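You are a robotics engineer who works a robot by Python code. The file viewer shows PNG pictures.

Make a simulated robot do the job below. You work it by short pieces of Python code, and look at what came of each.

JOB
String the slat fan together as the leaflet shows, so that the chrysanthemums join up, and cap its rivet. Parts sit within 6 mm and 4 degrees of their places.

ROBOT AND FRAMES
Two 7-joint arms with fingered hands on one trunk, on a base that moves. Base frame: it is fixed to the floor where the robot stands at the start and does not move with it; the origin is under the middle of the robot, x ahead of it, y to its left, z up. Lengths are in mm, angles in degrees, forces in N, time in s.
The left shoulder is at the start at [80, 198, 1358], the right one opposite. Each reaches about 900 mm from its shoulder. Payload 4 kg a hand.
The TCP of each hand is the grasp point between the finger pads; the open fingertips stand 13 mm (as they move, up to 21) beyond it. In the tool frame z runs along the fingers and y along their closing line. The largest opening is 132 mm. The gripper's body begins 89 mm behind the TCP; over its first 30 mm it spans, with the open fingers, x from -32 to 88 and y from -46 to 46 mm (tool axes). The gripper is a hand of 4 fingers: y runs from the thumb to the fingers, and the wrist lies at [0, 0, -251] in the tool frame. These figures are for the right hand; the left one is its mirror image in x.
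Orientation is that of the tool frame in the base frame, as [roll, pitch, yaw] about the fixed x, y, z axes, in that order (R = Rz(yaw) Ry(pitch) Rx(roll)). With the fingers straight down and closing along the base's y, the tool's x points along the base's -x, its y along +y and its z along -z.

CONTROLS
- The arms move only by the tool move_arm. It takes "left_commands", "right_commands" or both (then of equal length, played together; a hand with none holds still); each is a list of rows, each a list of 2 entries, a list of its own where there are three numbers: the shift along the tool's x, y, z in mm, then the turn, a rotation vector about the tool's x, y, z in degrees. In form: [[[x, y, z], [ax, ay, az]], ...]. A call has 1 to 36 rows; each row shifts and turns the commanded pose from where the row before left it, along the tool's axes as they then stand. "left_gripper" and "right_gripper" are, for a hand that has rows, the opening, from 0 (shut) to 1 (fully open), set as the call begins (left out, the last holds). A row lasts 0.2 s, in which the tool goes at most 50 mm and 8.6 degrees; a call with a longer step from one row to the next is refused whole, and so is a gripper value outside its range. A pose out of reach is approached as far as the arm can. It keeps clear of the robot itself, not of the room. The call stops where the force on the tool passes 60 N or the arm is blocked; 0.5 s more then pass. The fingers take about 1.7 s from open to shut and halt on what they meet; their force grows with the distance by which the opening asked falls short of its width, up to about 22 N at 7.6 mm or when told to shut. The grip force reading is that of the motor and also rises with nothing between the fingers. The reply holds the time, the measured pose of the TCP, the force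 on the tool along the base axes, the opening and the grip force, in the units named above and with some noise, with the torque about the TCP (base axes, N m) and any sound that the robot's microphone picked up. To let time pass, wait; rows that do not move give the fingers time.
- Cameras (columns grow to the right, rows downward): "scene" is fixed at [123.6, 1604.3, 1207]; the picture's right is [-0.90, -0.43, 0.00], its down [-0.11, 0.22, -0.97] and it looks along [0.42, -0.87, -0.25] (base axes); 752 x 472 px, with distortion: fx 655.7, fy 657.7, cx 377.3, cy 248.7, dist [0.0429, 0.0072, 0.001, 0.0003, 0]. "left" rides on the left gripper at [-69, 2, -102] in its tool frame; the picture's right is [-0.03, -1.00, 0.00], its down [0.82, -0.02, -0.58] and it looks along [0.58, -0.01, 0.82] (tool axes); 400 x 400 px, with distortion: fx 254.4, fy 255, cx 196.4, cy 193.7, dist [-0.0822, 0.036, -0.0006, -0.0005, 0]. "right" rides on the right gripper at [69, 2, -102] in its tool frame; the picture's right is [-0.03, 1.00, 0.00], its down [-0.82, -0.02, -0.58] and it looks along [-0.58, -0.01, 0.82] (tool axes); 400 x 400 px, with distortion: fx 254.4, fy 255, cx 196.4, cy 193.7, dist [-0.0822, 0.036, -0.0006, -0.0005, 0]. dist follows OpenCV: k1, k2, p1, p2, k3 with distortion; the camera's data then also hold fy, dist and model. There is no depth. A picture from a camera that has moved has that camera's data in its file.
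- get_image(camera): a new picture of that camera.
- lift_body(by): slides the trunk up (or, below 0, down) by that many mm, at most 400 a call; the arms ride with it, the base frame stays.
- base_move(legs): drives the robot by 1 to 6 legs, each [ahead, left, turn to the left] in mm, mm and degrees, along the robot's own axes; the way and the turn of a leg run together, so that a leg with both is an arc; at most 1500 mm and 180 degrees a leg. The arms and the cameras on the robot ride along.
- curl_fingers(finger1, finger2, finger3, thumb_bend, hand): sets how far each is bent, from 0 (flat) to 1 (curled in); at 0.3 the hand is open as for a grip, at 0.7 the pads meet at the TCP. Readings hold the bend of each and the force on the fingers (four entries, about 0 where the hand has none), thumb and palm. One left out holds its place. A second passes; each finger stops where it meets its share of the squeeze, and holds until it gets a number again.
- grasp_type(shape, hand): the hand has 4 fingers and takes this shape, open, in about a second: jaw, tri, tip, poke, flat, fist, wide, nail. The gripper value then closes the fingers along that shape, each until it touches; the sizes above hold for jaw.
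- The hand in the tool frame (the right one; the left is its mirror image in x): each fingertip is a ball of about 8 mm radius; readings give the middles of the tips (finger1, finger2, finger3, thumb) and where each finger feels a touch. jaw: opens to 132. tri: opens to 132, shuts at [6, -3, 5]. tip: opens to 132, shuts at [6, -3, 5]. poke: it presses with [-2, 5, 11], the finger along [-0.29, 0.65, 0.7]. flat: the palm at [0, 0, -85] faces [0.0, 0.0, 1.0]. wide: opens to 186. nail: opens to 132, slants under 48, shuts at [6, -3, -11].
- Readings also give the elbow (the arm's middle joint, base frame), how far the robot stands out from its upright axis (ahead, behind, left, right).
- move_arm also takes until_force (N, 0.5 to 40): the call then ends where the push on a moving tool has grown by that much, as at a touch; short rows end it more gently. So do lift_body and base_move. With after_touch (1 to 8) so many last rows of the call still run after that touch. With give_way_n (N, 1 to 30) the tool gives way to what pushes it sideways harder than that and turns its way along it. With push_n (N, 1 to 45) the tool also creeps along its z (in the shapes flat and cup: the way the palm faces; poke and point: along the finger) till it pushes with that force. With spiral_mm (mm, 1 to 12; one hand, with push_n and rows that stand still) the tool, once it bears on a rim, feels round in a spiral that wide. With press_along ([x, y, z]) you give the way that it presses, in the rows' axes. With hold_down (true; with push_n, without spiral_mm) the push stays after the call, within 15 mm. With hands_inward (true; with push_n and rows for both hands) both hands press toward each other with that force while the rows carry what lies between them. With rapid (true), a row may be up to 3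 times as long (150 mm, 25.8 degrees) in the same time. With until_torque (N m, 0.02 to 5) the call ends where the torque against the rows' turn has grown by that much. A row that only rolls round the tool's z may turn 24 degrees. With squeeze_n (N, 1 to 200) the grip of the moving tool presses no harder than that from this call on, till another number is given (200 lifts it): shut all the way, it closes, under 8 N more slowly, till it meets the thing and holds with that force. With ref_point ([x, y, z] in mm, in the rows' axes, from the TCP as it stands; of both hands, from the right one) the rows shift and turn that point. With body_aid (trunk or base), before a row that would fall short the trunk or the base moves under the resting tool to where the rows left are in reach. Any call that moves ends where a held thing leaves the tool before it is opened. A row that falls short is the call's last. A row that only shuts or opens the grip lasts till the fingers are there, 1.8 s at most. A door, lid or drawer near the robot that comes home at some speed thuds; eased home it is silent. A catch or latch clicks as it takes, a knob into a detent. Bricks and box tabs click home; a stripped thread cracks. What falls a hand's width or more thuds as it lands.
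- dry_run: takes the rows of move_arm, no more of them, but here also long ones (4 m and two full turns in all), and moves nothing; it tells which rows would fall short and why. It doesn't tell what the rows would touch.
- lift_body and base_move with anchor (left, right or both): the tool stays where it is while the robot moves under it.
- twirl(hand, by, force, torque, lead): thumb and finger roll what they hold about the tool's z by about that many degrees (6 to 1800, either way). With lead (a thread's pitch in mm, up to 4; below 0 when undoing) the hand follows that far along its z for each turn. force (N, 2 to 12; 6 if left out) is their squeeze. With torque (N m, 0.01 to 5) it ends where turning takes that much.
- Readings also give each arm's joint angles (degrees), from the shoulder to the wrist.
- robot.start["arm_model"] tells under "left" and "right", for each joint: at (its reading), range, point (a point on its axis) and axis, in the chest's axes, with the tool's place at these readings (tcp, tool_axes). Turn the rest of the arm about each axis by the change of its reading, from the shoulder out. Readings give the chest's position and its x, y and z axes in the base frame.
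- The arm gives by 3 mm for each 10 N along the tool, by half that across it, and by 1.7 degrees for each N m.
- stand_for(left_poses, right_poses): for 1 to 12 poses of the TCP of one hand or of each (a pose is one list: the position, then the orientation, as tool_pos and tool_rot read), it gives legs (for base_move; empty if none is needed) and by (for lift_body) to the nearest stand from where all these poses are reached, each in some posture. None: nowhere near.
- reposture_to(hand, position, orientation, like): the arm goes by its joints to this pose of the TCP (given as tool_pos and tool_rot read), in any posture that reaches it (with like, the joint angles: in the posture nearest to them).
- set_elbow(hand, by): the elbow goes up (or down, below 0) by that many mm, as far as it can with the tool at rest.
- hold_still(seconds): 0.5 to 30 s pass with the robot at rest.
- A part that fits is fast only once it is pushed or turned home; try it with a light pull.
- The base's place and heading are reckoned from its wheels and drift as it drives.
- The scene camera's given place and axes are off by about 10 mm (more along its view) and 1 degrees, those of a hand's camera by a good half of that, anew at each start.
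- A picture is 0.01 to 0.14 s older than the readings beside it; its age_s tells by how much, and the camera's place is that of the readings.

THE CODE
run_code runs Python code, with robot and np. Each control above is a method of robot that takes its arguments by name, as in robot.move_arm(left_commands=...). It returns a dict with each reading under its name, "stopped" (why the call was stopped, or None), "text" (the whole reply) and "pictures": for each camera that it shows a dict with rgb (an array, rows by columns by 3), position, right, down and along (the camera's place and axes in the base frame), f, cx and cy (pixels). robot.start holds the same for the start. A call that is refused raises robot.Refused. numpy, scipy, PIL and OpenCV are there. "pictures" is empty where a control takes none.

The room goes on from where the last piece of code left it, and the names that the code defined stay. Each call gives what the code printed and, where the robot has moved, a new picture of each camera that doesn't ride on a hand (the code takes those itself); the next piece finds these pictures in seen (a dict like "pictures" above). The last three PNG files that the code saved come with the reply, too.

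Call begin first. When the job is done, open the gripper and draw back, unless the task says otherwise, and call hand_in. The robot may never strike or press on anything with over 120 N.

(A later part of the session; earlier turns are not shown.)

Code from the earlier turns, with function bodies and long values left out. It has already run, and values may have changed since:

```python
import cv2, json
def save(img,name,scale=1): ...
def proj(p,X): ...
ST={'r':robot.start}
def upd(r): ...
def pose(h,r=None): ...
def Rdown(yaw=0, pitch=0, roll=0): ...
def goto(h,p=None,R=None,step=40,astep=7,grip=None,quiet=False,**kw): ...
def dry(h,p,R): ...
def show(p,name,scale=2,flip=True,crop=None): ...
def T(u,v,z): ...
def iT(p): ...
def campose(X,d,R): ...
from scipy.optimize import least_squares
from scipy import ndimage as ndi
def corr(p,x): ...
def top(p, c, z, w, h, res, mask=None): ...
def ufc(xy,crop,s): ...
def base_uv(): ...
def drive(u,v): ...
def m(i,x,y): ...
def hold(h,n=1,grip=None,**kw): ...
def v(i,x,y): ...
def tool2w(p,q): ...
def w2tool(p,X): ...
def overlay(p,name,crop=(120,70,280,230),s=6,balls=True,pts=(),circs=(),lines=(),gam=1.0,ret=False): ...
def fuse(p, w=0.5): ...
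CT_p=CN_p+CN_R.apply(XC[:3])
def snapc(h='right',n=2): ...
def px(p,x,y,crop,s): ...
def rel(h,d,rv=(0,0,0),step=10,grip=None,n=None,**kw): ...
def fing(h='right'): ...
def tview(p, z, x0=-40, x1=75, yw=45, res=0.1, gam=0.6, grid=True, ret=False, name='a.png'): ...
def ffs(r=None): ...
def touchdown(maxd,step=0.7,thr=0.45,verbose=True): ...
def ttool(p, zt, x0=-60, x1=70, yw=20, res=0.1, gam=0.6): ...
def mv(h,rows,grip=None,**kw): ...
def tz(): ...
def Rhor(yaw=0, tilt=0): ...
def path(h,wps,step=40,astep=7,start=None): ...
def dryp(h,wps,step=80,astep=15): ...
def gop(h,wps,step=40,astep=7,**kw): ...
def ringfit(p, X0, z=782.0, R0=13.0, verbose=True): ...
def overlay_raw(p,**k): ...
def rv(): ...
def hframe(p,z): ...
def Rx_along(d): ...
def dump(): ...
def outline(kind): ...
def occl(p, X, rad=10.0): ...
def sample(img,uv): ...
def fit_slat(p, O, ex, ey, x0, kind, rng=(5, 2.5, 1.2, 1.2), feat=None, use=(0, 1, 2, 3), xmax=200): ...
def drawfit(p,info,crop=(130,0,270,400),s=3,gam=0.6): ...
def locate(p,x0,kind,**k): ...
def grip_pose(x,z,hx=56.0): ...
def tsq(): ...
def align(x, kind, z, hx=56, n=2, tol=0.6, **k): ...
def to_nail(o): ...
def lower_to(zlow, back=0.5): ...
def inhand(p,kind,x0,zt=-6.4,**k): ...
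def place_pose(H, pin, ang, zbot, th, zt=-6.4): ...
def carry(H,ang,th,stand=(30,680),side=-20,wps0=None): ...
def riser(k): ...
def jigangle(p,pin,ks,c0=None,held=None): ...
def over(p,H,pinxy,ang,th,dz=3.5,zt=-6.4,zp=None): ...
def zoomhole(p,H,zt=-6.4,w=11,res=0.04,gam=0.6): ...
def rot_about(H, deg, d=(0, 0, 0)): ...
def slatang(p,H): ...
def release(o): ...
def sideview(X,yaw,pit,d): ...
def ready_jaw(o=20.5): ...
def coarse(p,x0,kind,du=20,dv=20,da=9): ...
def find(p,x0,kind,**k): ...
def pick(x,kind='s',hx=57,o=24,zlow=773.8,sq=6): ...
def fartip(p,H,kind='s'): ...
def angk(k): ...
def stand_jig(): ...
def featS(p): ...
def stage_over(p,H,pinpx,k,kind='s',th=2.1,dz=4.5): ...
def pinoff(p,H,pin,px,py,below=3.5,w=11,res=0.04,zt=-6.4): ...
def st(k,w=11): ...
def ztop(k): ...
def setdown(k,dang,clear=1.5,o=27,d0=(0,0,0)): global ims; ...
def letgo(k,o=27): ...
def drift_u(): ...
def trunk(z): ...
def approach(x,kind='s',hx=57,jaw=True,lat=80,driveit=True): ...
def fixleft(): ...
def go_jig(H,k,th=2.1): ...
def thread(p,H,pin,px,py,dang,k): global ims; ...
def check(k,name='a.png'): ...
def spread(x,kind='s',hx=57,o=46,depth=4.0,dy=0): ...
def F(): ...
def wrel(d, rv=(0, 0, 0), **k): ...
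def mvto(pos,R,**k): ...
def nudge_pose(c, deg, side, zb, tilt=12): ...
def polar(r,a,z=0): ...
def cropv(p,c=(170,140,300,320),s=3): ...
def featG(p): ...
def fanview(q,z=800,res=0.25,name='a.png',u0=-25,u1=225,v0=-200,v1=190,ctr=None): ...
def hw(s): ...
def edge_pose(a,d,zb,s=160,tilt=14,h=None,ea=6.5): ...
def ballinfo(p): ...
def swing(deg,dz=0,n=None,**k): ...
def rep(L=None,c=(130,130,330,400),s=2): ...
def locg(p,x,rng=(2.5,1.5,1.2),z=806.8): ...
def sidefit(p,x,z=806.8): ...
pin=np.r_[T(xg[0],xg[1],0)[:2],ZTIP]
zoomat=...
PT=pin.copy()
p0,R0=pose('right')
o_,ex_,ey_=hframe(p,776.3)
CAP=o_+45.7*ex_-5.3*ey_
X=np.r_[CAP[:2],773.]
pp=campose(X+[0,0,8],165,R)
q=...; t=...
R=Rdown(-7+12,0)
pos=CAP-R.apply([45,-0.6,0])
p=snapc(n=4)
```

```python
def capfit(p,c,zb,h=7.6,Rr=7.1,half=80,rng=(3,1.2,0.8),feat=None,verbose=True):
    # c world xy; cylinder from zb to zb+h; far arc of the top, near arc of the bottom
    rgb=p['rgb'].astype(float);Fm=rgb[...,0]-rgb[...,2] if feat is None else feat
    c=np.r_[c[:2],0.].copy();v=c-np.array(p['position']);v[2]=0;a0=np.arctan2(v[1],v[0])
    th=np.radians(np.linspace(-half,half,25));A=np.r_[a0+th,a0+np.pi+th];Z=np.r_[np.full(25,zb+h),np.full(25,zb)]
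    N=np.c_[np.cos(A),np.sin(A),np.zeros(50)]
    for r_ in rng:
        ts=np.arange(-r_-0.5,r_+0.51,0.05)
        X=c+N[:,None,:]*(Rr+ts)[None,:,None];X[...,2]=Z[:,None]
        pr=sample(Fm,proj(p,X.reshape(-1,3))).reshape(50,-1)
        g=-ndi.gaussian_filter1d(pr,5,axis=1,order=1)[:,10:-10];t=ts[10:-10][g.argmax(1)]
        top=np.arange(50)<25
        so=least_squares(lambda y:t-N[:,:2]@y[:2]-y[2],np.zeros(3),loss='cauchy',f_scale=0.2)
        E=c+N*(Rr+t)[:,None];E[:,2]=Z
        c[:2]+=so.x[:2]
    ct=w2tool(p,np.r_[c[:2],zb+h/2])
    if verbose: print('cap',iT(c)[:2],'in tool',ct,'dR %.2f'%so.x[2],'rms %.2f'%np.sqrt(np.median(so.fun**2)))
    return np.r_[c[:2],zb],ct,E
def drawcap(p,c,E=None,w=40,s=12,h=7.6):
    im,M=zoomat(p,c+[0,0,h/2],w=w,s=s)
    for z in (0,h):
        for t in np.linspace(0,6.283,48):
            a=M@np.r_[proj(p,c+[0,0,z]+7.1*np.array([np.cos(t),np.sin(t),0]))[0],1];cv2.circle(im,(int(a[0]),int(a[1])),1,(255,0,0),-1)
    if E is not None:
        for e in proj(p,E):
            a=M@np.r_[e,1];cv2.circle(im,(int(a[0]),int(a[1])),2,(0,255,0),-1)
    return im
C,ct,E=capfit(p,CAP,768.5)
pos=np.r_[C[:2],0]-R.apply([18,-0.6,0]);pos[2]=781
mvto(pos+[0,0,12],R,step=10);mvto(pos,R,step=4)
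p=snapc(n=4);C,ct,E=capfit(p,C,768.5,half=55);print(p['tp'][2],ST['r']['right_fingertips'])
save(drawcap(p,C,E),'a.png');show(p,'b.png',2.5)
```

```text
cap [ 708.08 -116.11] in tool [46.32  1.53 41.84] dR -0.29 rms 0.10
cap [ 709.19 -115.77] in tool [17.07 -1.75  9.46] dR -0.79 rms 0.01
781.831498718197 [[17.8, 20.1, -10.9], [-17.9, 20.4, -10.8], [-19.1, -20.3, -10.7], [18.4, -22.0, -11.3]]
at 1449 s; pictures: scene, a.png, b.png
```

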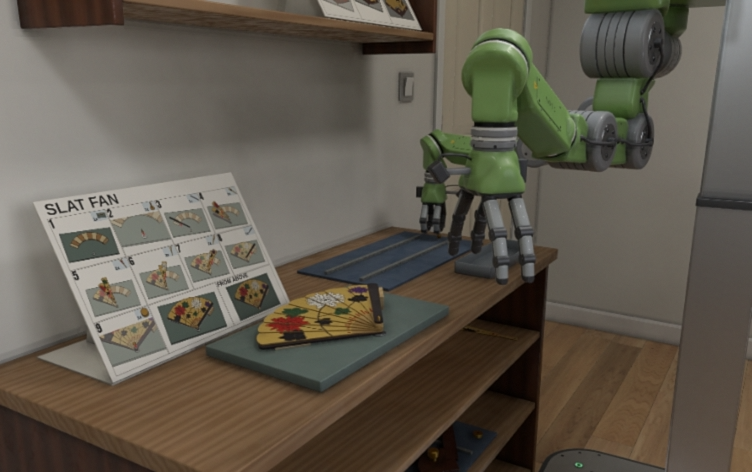

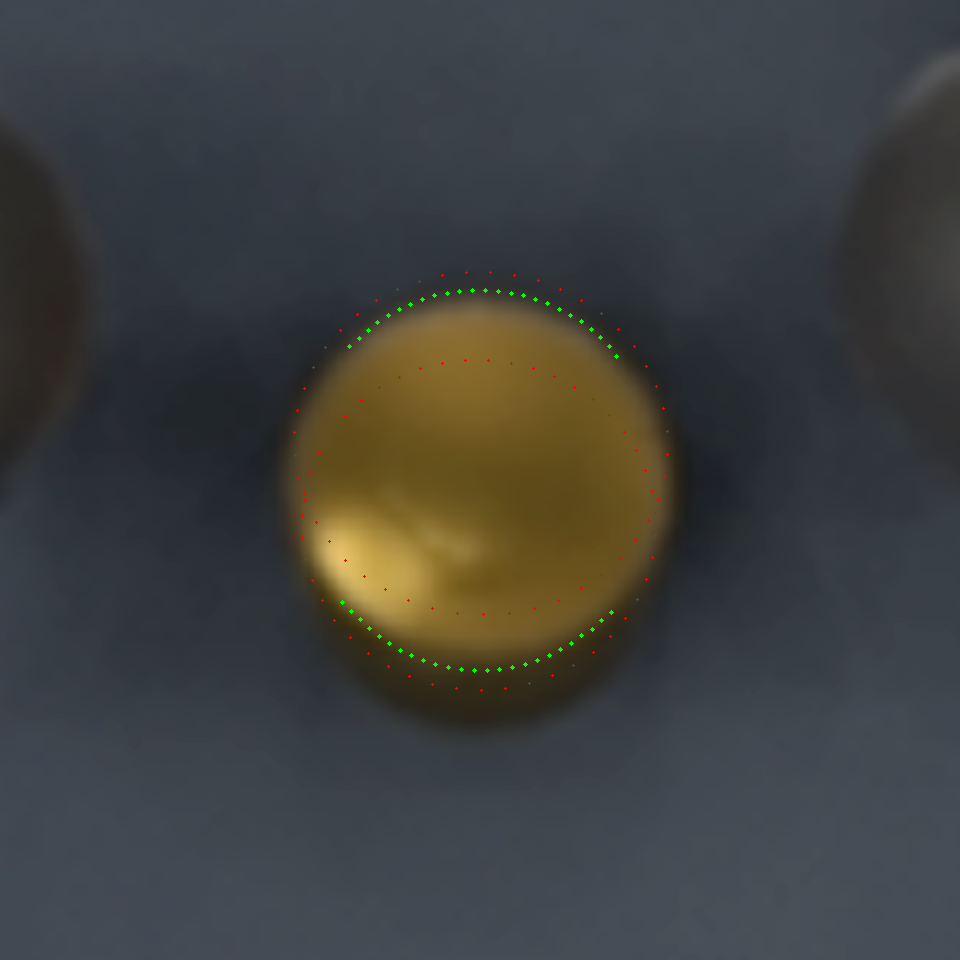

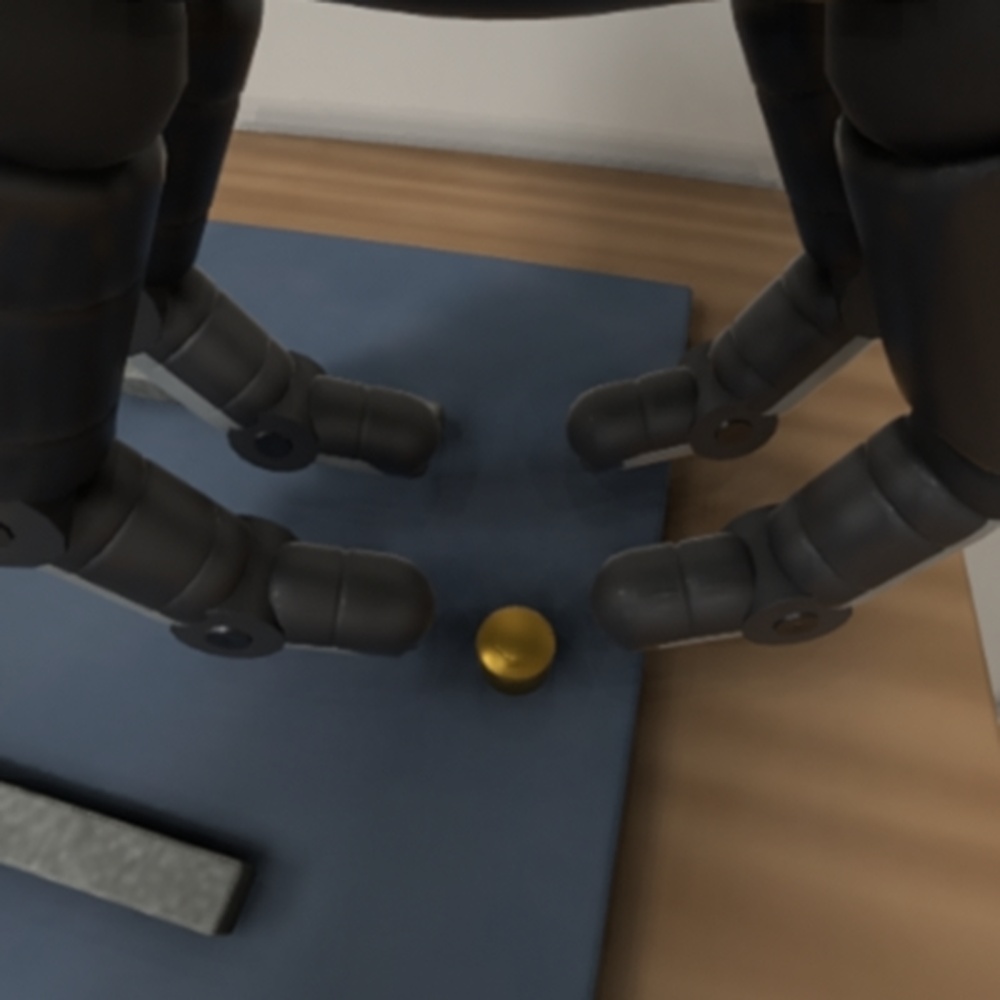

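```python
def topfit(p,c,z,half=180,rng=(2.5,1.0,0.8),Rr=7.1,verbose=True):
    rgb=p['rgb'].astype(float);Fm=rgb[...,0]-0.3*rgb[...,2]
    c=np.r_[c[:2],z].copy();v=c-np.array(p['position']);a0=np.arctan2(v[1],v[0])
    th=np.radians(np.linspace(-min(half,88),min(half,88),25));A=np.r_[a0+th,a0+np.pi+th];N=np.c_[np.cos(A),np.sin(A),np.zeros(50)]
    for r_ in rng:
        ts=np.arange(-r_-0.5,r_+0.51,0.05)
        X=c+N[:,None,:]*(Rr+ts)[None,:,None]
        pr=np.log(sample(Fm,proj(p,X.reshape(-1,3))).reshape(50,-1).clip(0)+25)
        g=-ndi.gaussian_filter1d(pr,5,axis=1,order=1)[:,10:-10];t=ts[10:-10][g.argmax(1)]
        so=least_squares(lambda y:t-N[:,:2]@y[:2]-y[2],np.zeros(3),loss='cauchy',f_scale=0.2)
        E=c+N*(Rr+t)[:,None];c[:2]+=so.x[:2]
    ct=w2tool(p,c)
    if verbose: print('cap',iT(c),'in tool',ct,'dR %.2f'%so.x[2],'rms %.2f'%np.sqrt(np.median(so.fun**2)))
    return c,ct,E
ZC=776.0
Cc,ct,E=topfit(p,C,ZC)
rel('right',[ct[0]-18,ct[1]+0.6,0],step=2);rel('right',[0,0,p['tp'][2]-770],step=3)
p=snapc(n=3);Cc,ct,E=topfit(p,Cc,ZC);print(p['tp'][2],F())
rel('right',[ct[0]-18,ct[1]+0.6,p['tp'][2]-767],step=1.5)
p=snapc(n=4);Cc,ct,E=topfit(p,Cc,ZC);print(p['tp'][2],F())
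def drawtop(p,c,E=None,w=50,s=10,balls=True):
    im,M=zoomat(p,c,w=w,s=s,gam=0.6)
    def dot(X,col,r=1):
        for e in proj(p,X):
            a=M@np.r_[e,1];cv2.circle(im,(int(a[0]),int(a[1])),r,col,-1)
    dot(c,(255,0,0),3)
    if E is not None: dot(E,(0,255,0),1)
    dot([tool2w(p,[18,y,-11.2]) for y in np.arange(-20.6,20,2)],(0,255,255),2)
    return im
save(drawtop(p,Cc,E),'a.png')
```

```text
cap [ 707.84 -115.95  776.  ] in tool [18.42 -1.64  5.75] dR 0.24 rms 0.04
cap [ 708.55 -116.37  776.  ] in tool [17.59 -0.52 -6.82] dR 0.16 rms 0.04
769.1992594112356 [-0.41  0.17 -0.09]
cap [ 707.94 -115.7   776.  ] in tool [17.27 -1.38 -9.81] dR 0.14 rms 0.04
766.2035533361584 [ 0.22 -0.08  0.06]
at 1454 s; pictures: scene, a.png
```

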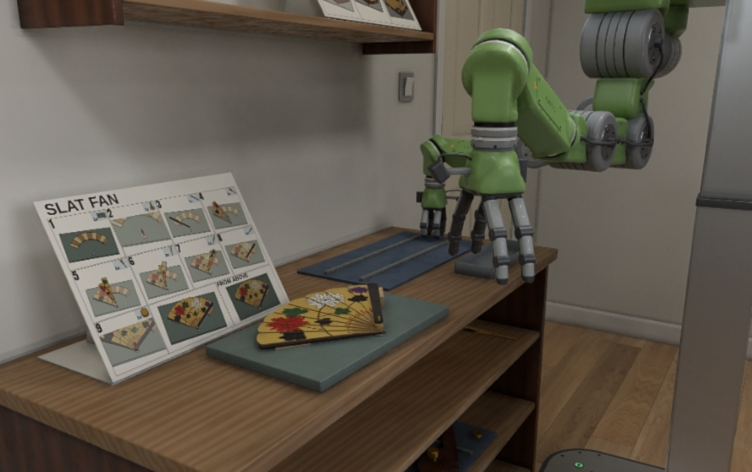

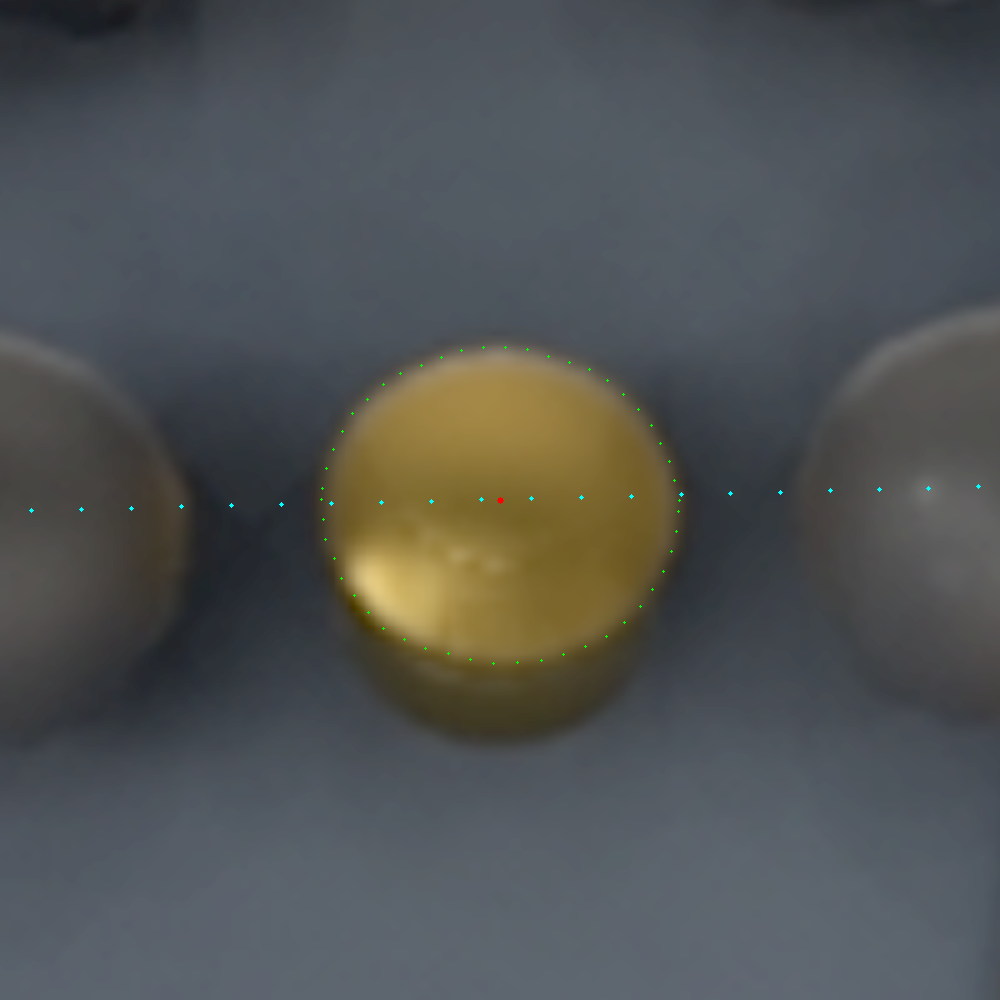

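```python
rel('right',[-1.2,-0.5,0]);
for i in range(7):
    f=F();p=snapc(n=3);Cc,ct,E=topfit(p,Cc,ZC);print('   ',f,round(p['tp'][2],1))
    if f[2]>0.8: break
    # image-based error: cap centre taken at the balls' height
    ray=(ct-CT_p);e=CT_p+ray*(-11.2-CT_p[2])/ray[2];ex=e[0]+(ct[2]+11.2)*(-0.53)-18.5
    rel('right',[np.clip(0.5*ex,-0.5,0.5) if abs(ex)>0.3 else 0,0,0.5])
ray=(ct-CT_p);print('at ball height',CT_p+ray*(-11.2-CT_p[2])/ray[2])
save(drawtop(p,Cc,E),'a.png')
```

```text
cap [ 707.51 -116.87  776.  ] in tool [ 18.94  -0.53 -10.02] dR 0.11 rms 0.06
    [-0.35  0.16 -0.37] 766.0
cap [ 707.53 -116.87  776.  ] in tool [19.12 -0.62 -9.58] dR 0.11 rms 0.05
    [ 0.13  0.16 -0.24] 766.5
cap [ 707.5  -116.86  776.  ] in tool [ 19.3   -0.74 -10.22] dR 0.10 rms 0.05
    [-0.04 -0.11 -0.11] 765.8
cap [ 708.3  -116.96  776.  ] in tool [ 18.2   -0.57 -10.22] dR 0.17 rms 0.03
    [-0.29 -0.21 -0.08] 765.8
cap [ 707.48 -116.43  776.  ] in tool [ 17.41  -0.43 -10.72] dR 0.16 rms 0.03
    [-0.31  0.14 -0.13] 765.3
cap [ 707.78 -115.75  776.  ] in tool [ 18.7   -0.83 -11.18] dR 0.14 rms 0.04
    [-0.32 -0.16  1.07] 764.8
at ball height [ 18.71  -0.83 -11.2 ]
at 1463 s; pictures: scene, a.png
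```

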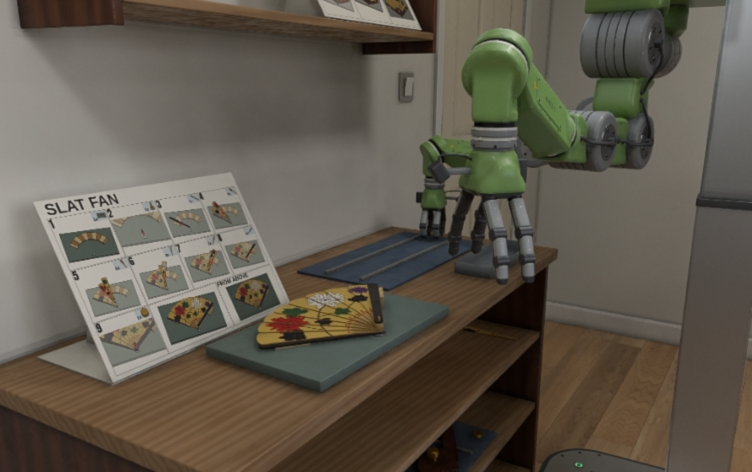

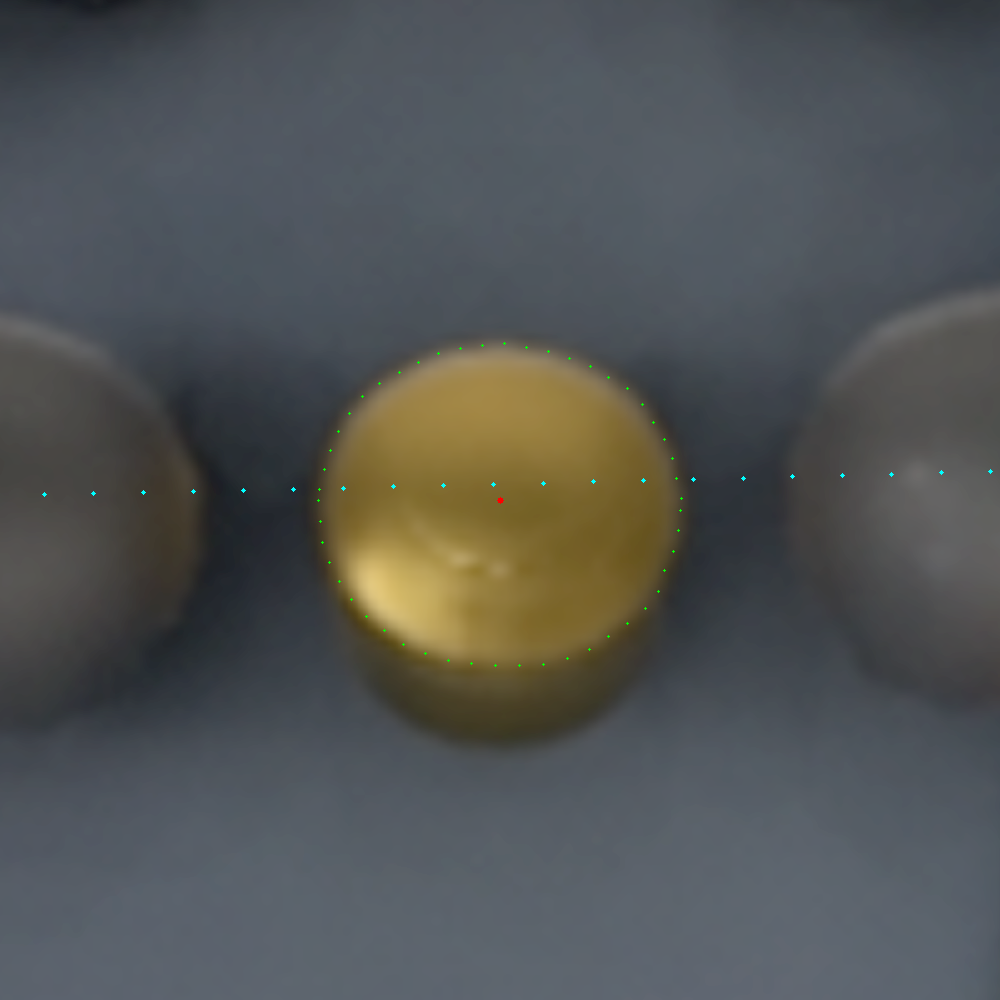

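```python
hold('right',1,7/132,squeeze_n=5,push_n=2);upd(robot.hold_still(seconds=0.5));tsq()
def incap(p,c0=(18.6,-0.6),z=-11.2,half=50):
    c,ct,E=topfit(p,tool2w(p,[c0[0],c0[1],z]),tool2w(p,[c0[0],c0[1],z])[2],half=half,rng=(2.0,1.0,0.8),verbose=False)
    return c,ct,E
def fixedzoom(p,ctr=(18.6,-0.6,-11.2),w=36,s=7): return zoomat(p,tool2w(p,ctr),w=w,s=s,gam=0.6)[0]
p=snapc(n=2);L=[fixedzoom(p)];print(incap(p)[1],ST['r']['time'])
rel('right',[0,0,-3.5],step=2)
for i in range(3):
    p=snapc(n=2);L.append(fixedzoom(p));print(incap(p)[1],round(p['tp'][2],1),ST['r']['time']);tsq()
    if i<2: upd(robot.hold_still(seconds=1.5))
save(np.hstack(L),'a.png')
```

```text
tp [ 726.08 -110.54  765.  ] ff [5.3 0.1 0.1 0.1 5.3 0. ] open 7.6 touch [[19.1, 6.5, -9.7], None, None, [17.4, -8.4, -10.3]]
[ 18.71  -1.51 -11.2 ] 1464.8
[ 18.81  -1.51 -11.2 ] 766.8 1466.2
  tp [ 726.02 -110.85  766.8 ] ff [3.1 0.  0.  0.  3.1 0. ] open 8.1 touch [[18.9, 6.3, -11.3], None, None, [17.9, -8.3, -10.8]]
[ 18.8   -1.49 -11.2 ] 766.9 1468.2
  tp [ 726.02 -110.85  766.8 ] ff [3.1 0.  0.  0.  3.1 0. ] open 8.1 touch [[19.0, 6.2, -11.7], None, None, [17.9, -7.9, -10.6]]
[ 18.8   -1.49 -11.2 ] 766.9 1470.2
  tp [ 726.02 -110.85  766.8 ] ff [3.1 0.1 0.1 0.  3.1 0. ] open 8.1 touch [[18.7, 5.9, -11.0], None, None, [17.3, -8.5, -10.9]]
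at 1470 s; pictures: scene
```

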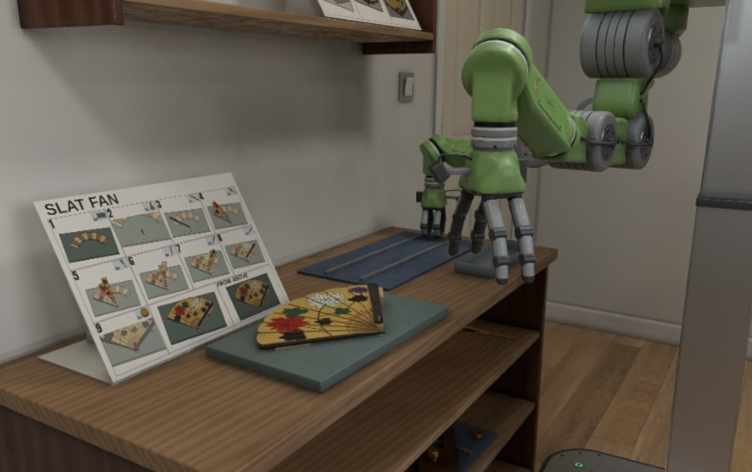

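```python
im=np.hstack(L);print(im.shape);save(im[:,:1008],'b.png');save(im[:,1008:],'c.png')
```

```text
(504, 2016, 3)
at 1470 s; pictures: b.png, c.png
```

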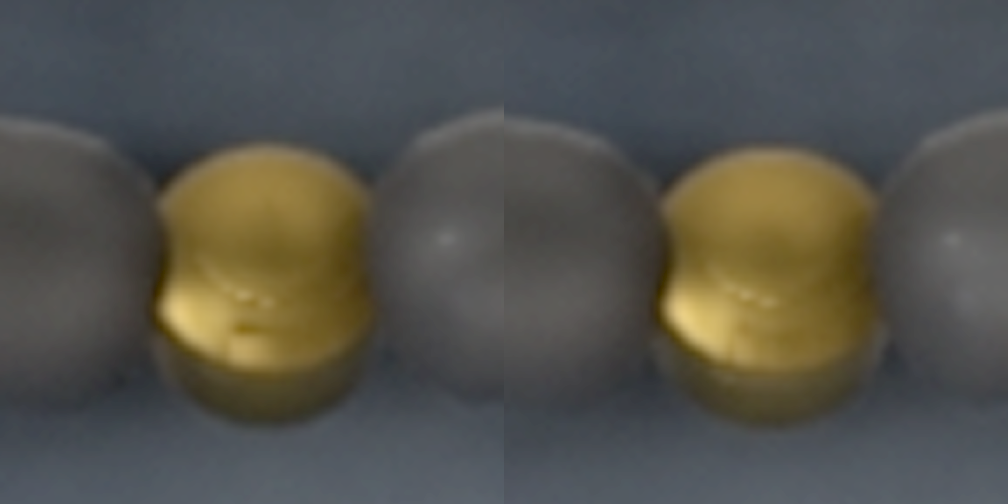

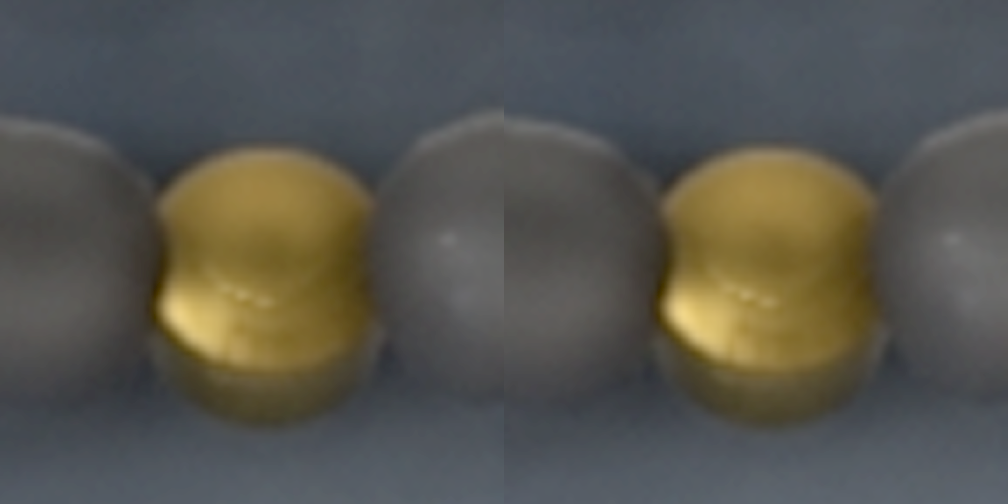

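```python
HC=np.array([18.8,-1.5])
stand=stand_jig();b=base_uv();shift=T(b[0]-stand[0],b[1]-stand[1],0)
AG=-57.3;Rg=Rx_along(-T(np.cos(np.radians(AG)),np.sin(np.radians(AG)),0))
def cap_pose(pin,x,z,R=Rg):
    pos=np.r_[pin[:2],0]-R.apply([x,HC[1],0]);pos[2]=z;return pos
p0,R0=pose('right');fin=cap_pose(PT,45,848)
wps=[(np.r_[p0[:2],800],R0),(np.r_[p0[:2],835],R0),(fin+shift,Rg)]
t=dryp('right',wps);print(t[:100],iT(fin+shift))
if t.startswith('every'):
    rel('right',[0,0,-16],step=8)
    ok=gop('right',wps[1:],step=25);tsq();p=snapc(n=1);print(incap(p)[1])
    if ok and min(ffs()[[0,4]])>1:
        drive(*stand);tsq()
        goto('right',cap_pose(PT,45,822),Rg,step=15,quiet=True)
        p=snapc(n=3);tsq();print(incap(p)[1],ST['r']['time'])
        show(p,'b.png',2.5);tview(p,812.9,x0=10,x1=70,yw=30,res=0.06)
```

```text
every row is in reach [580.99 111.8  848.  ]
  tp [581.56 112.21 848.3 ] ff [3.  0.  0.  0.1 3.  0. ] open 8.1 touch [[19.5, 5.6, -10.5], None, None, [18.1, -7.7, -11.1]]
[ 18.8   -1.53 -11.19]
base [ 29.91 661.48   0.3 ] None
  tp [516.05 620.31 850.3 ] ff [3.2 0.  0.  0.  3.2 0. ] open 7.3 touch [[19.1, 5.7, -11.5], None, None, [17.8, -8.3, -10.3]]
  tp [511.74 620.09 820.4 ] ff [2.4 0.  0.  0.1 2.3 0.1] open 8.1 touch [[18.5, 6.7, -10.2], None, None, [18.0, -8.3, -10.8]]
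[ 19.01  -1.44 -11.2 ] 1480.4
at 1480 s; pictures: scene, b.png, a.png
```

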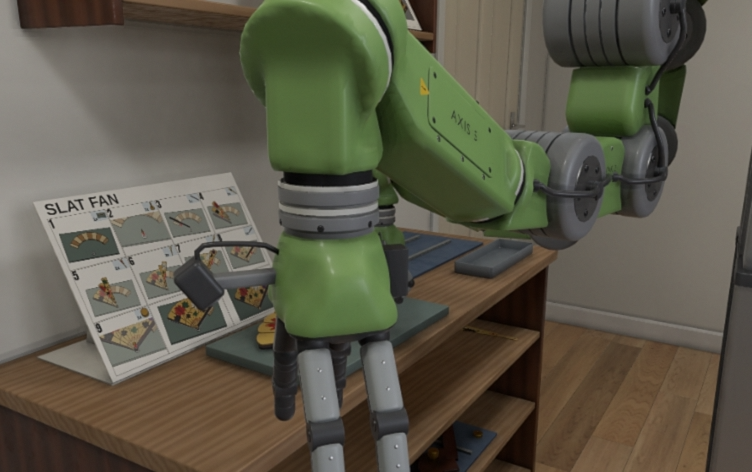

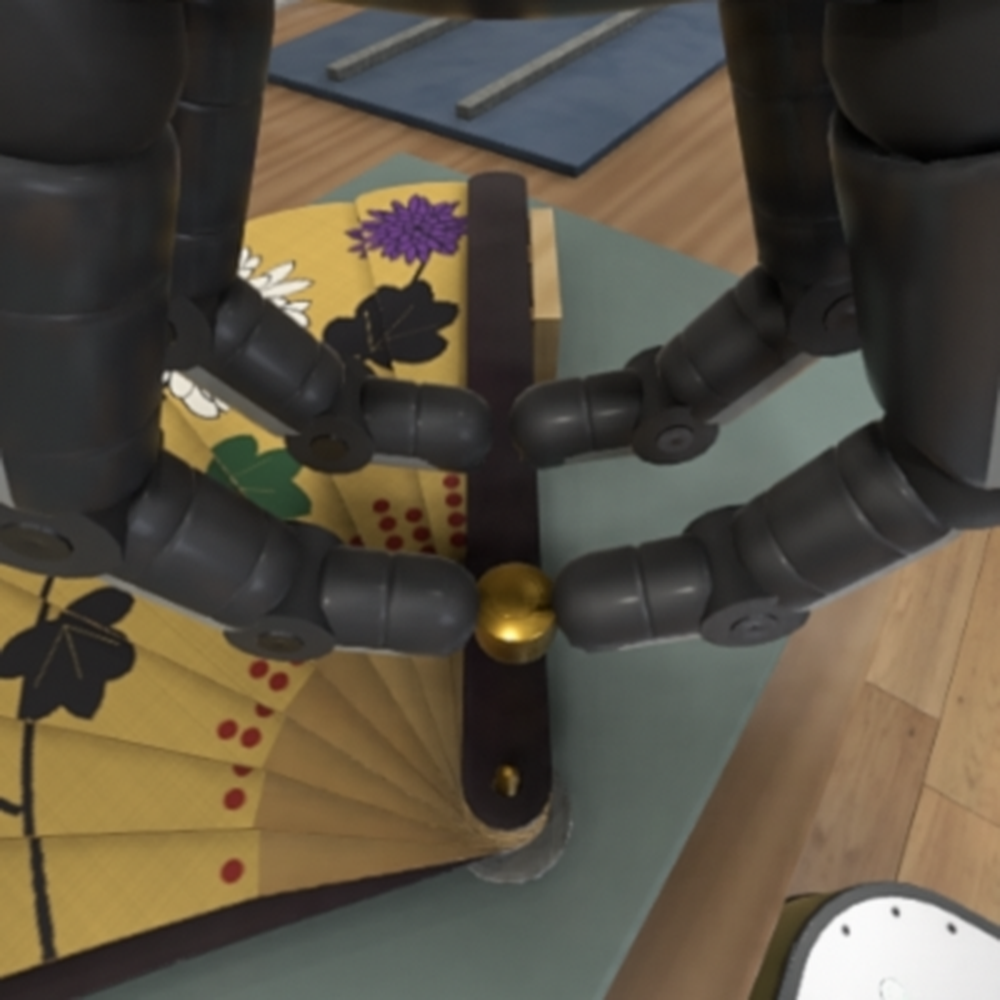

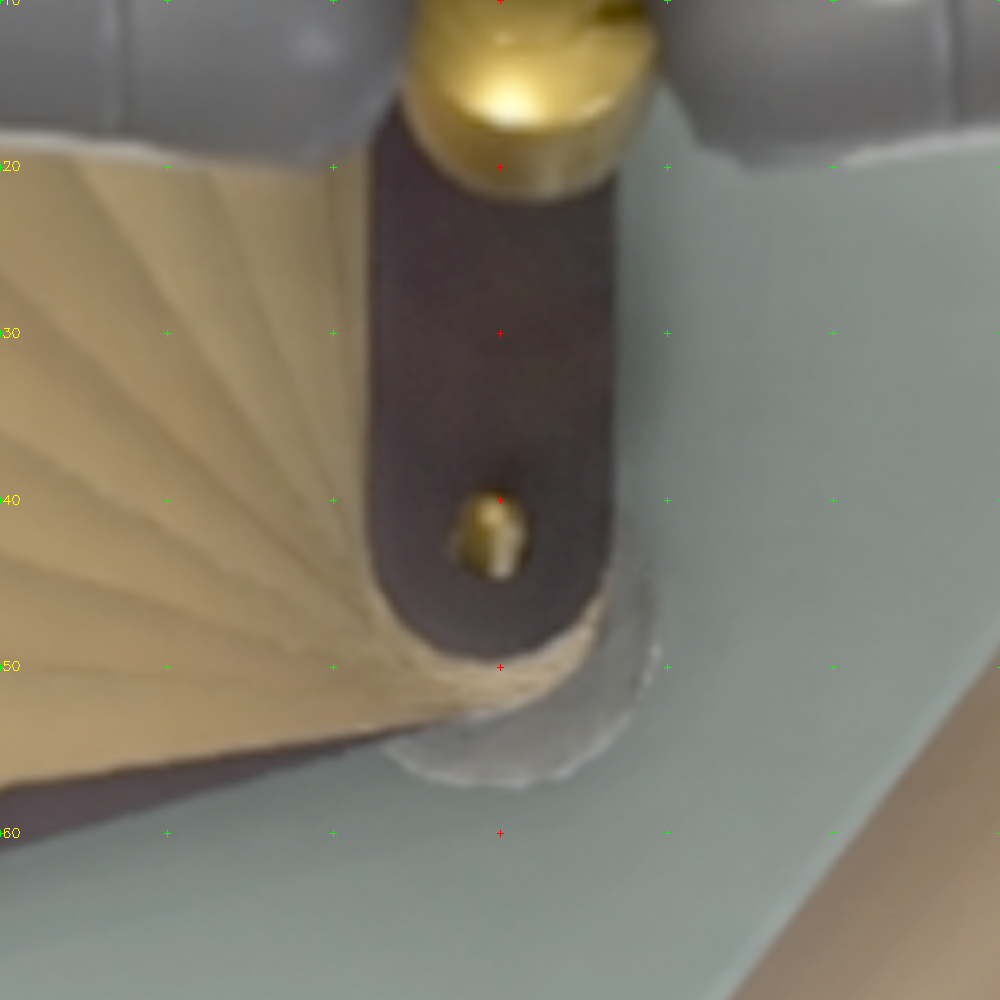

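```python
o_,ex_,ey_=hframe(p,812.9);pin=o_+40.5*ex_+0.45*ey_;print(iT(pin));pA=p
def hubfit(p,c,verbose=True,half=55,sides=(12,22)):
    # round end of the guard (lower edge) and its two sides; returns the centre of the round end
    ex=p['tR'].apply([1,0,0]);ex[2]=0;ex/=np.linalg.norm(ex);ey=np.array([ex[1],-ex[0],0])
    Lm=p['rgb'].astype(float)[...,:2].mean(2);th=np.radians(np.linspace(-half,half,21))
    N=np.r_[np.c_[np.cos(th),np.sin(th)],[[0,1]]*6,[[0,-1]]*6];s=np.linspace(*sides,6)
    P=np.r_[N[:21]*7.9,np.c_[-s,7.9+0.014*s],np.c_[-s,-7.9-0.014*s]];Z=np.r_[np.full(21,801.6),np.full(12,804.4)]
    d=np.zeros(2)
    for r_ in (2.0,1.0):
        ts=np.arange(-r_-0.5,r_+0.51,0.05);S=(P+d)[:,None,:]+ts[None,:,None]*N[:,None,:]
        X=np.r_[c[:2],0]+S[...,0:1]*ex+S[...,1:2]*ey;X[...,2]=Z[:,None]
        pr=sample(Lm,proj(p,X.reshape(-1,3))).reshape(len(P),-1)
        g=ndi.gaussian_filter1d(pr,5,axis=1,order=1)[:,10:-10];t=ts[10:-10][g.argmax(1)]
        so=least_squares(lambda y:t-N@y,np.zeros(2),loss='cauchy',f_scale=0.2)
        E=np.r_[c[:2],0]+((P+d)+t[:,None]*N)@np.array([ex,ey]);E[:,2]=Z;d=d+so.x
    if verbose: print('hub offset',d,'rms %.2f'%np.sqrt(np.median(so.fun**2)))
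    return d,E
dA,E=hubfit(p,pin,half=40,sides=(3,12))
pt=w2tool(p,pin);HC=np.array([19.1,-1.45]);print(pt)
rel('right',[pt[0]-HC[0],pt[1]-HC[1],0],step=7);p=snapc(n=1);rel('right',[0,0,p['tp'][2]-813.0],step=2.5)
p=snapc(n=3);tsq();print('pin in tool',w2tool(p,pin),'cap',incap(p)[1])
d,E=hubfit(p,pin,half=40,sides=(16,24))
def drawhub(p,pin,E,w=52,s=9):
    im,M=zoomat(p,tool2w(p,[HC[0],HC[1],-5]),w=w,s=s,gam=0.6)
    def dot(X,col,r=1):
        for e in proj(p,X):
            a=M@np.r_[e,1];cv2.circle(im,(int(a[0]),int(a[1])),r,col,-1)
    dot(E,(0,255,0),2);dot([np.r_[pin[:2],z] for z in (804.4,812.9)],(255,0,0),3);dot([tool2w(p,[HC[0],HC[1],z]) for z in (-3.2,-11.2)],(0,255,255),3)
    return im
save(drawhub(p,pin,E),'a.png')
```

```text
[490.87 654.55 812.9 ]
hub offset [-0.4   0.11] rms 0.10
[40.5   0.45  7.56]
  tp [502.53 638.5  814.  ] ff [2.2 0.  0.  0.  2.2 0. ] open 7.3 touch [[20.0, 6.2, -9.6], None, None, [18.0, -7.6, -9.8]]
pin in tool [19.79 -0.88  1.14] cap [ 19.25  -1.44 -11.2 ]
hub offset [-0.66 -0.23] rms 0.05
at 1484 s; pictures: scene, a.png
```

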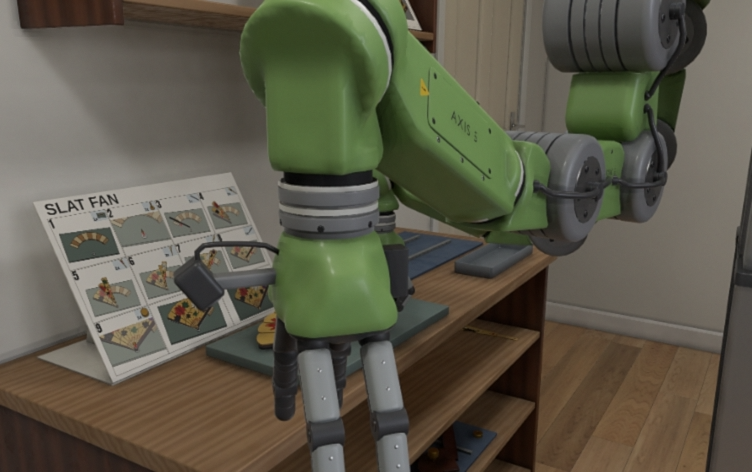

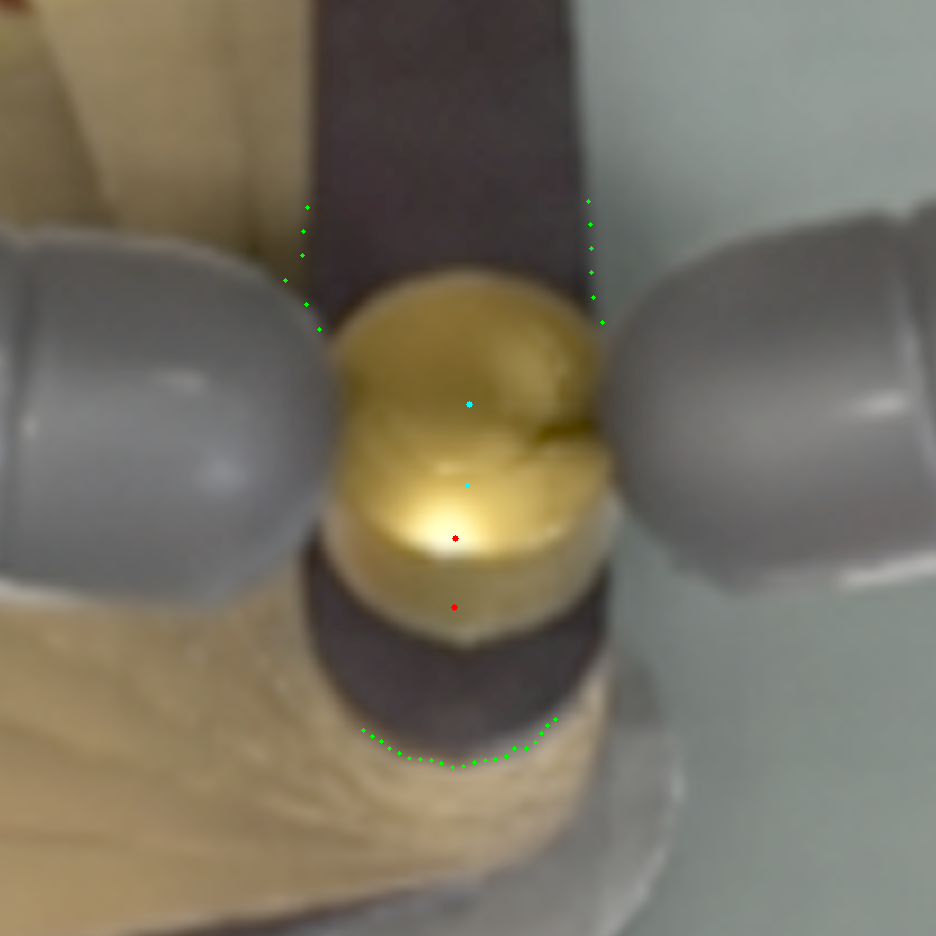

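```python
rel('right',[0.5,0.2,3.0],step=1.5);L=[]
for i in range(3):
    rel('right',[0,0,1.6],step=0.8);f=F();p=snapc(n=1);print(f,round(p['tp'][2],1),ffs()[[0,4]],ST['r'].get('right_touch'),'pin',w2tool(p,pin),'cap',incap(p)[1]);L.append(zoomat(p,tool2w(p,[HC[0],HC[1],-5]),w=46,s=6,gam=0.6)[0])
    if f[2]>0.9 or min(ffs()[[0,4]])<0.5: break
save(np.hstack(L),'a.png')
```

```text
[0.21 0.28 0.15] 808.7 [2.2 2.2] [[19.1, 6.3, -10.2], None, None, [18.0, -8.1, -9.5]] pin [19.46 -0.1  -4.13] cap [ 19.26  -1.44 -11.2 ]
[-0.16 -0.01 -0.39] 806.8 [2.3 2.2] [[19.3, 6.6, -9.9], None, None, [17.4, -8.1, -10.0]] pin [19.93 -0.13 -6.04] cap [ 19.26  -1.51 -11.2 ]
[-0.49  0.02 -0.44] 805.7 [2.2 2.1] [[18.9, 6.0, -9.6], None, None, [18.5, -7.9, -9.6]] pin [19.64 -1.01 -7.15] cap [ 19.28  -1.54 -11.2 ]
at 1489 s; pictures: scene, a.png
```

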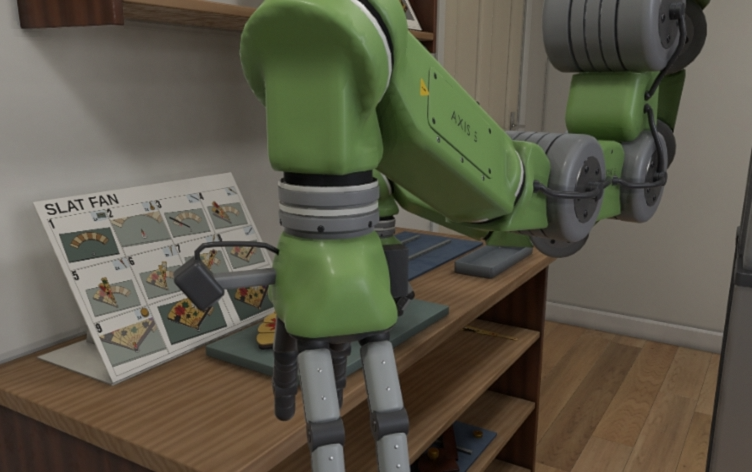

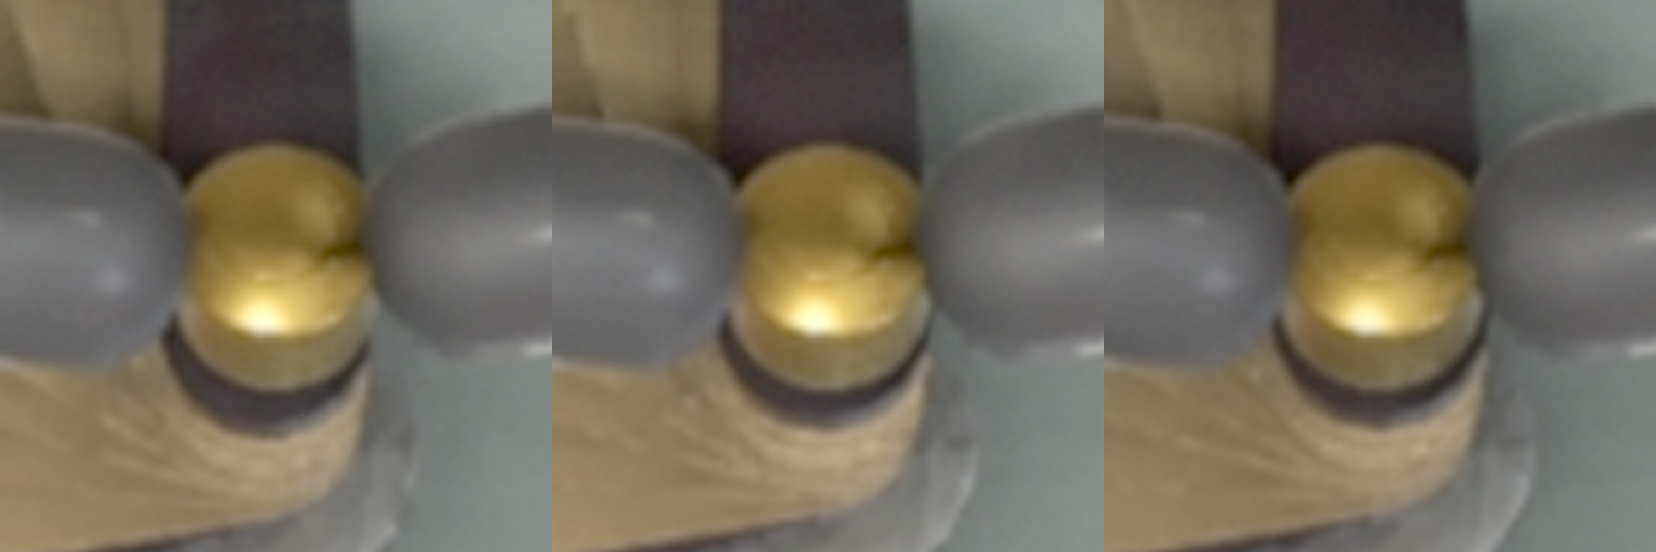

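```python
L=[]
for i in range(7):
    r=rel('right',[0,0,0.7]);f=F();p=snapc(n=1);print(f,round(p['tp'][2],1),ffs()[[0,4]],ST['r'].get('right_touch'),'pin',w2tool(p,pin),'cap',incap(p)[1]);L.append(zoomat(p,tool2w(p,[HC[0],HC[1],-5]),w=40,s=5,gam=0.6)[0])
    if f[2]>0.9 or min(ffs()[[0,4]])<0.5 or p['tp'][2]<802.2: break
save(np.hstack(L[-4:]),'a.png')
```

```text
[ 0.35 -0.21  0.02] 804.7 [1. 1.] [[16.6, 5.7, -3.3], None, None, [19.7, -7.9, -7.9]] pin [19.66  0.1  -8.15] cap [ 19.5   -1.82 -11.2 ]
[0.06 0.27 2.32] 804.5 [2.5 1.8] [[21.1, 6.0, -6.2], None, None, [20.8, -6.5, -5.9]] pin [19.53 -0.93 -8.36] cap [ 21.83  -1.25 -11.19]
at 1492 s; pictures: scene, a.png
```

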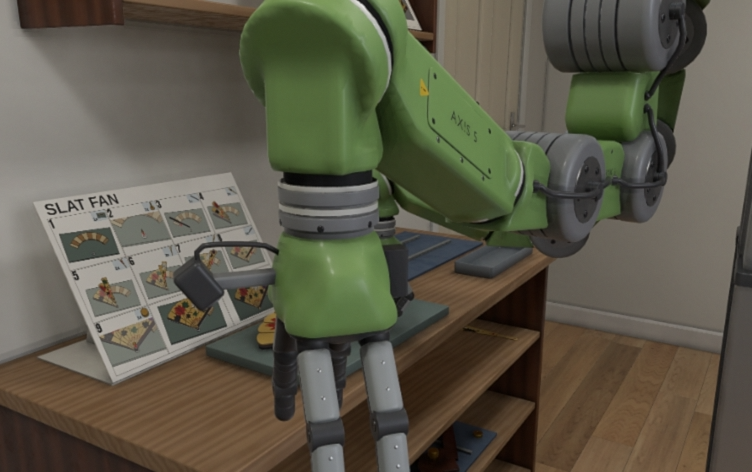

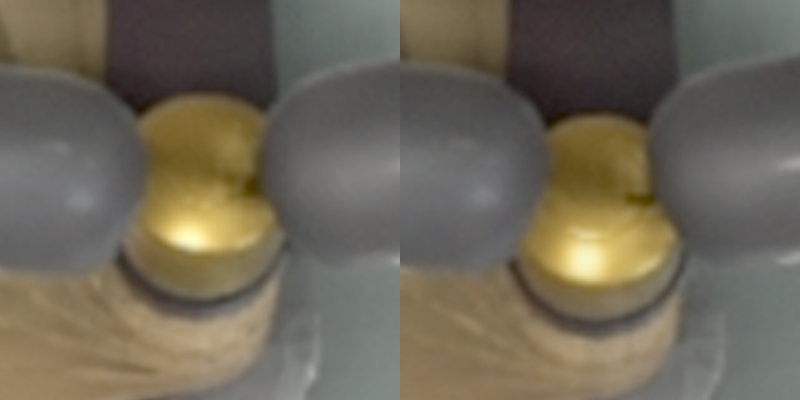

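```python
hold('right',1,20/132,squeeze_n=1.5);upd(robot.hold_still(seconds=0.7));tsq();print(F())
p=snapc(n=2);L=[zoomat(p,tool2w(p,[HC[0],HC[1],-5]),w=50,s=6,gam=0.6)[0]]
rel('right',[0,0,-22],step=5);rel('right',[-30,0,0],step=10,grip=45/132)
p=snapc(n=4);show(p,'b.png',2.5);save(L[0],'a.png');tview(p,812,x0=15,x1=72,yw=30,res=0.06,name='c.png');print(w2tool(p,pin))
```

```text
tp [502.47 639.   804.1 ] ff [0.2 0.  0.  0.  0.  0. ] open 18.5 touch None
[-0.15 -0.02  0.33]
[49.56 -1.07 13.87]
at 1498 s; pictures: scene, b.png, a.png, c.png
```

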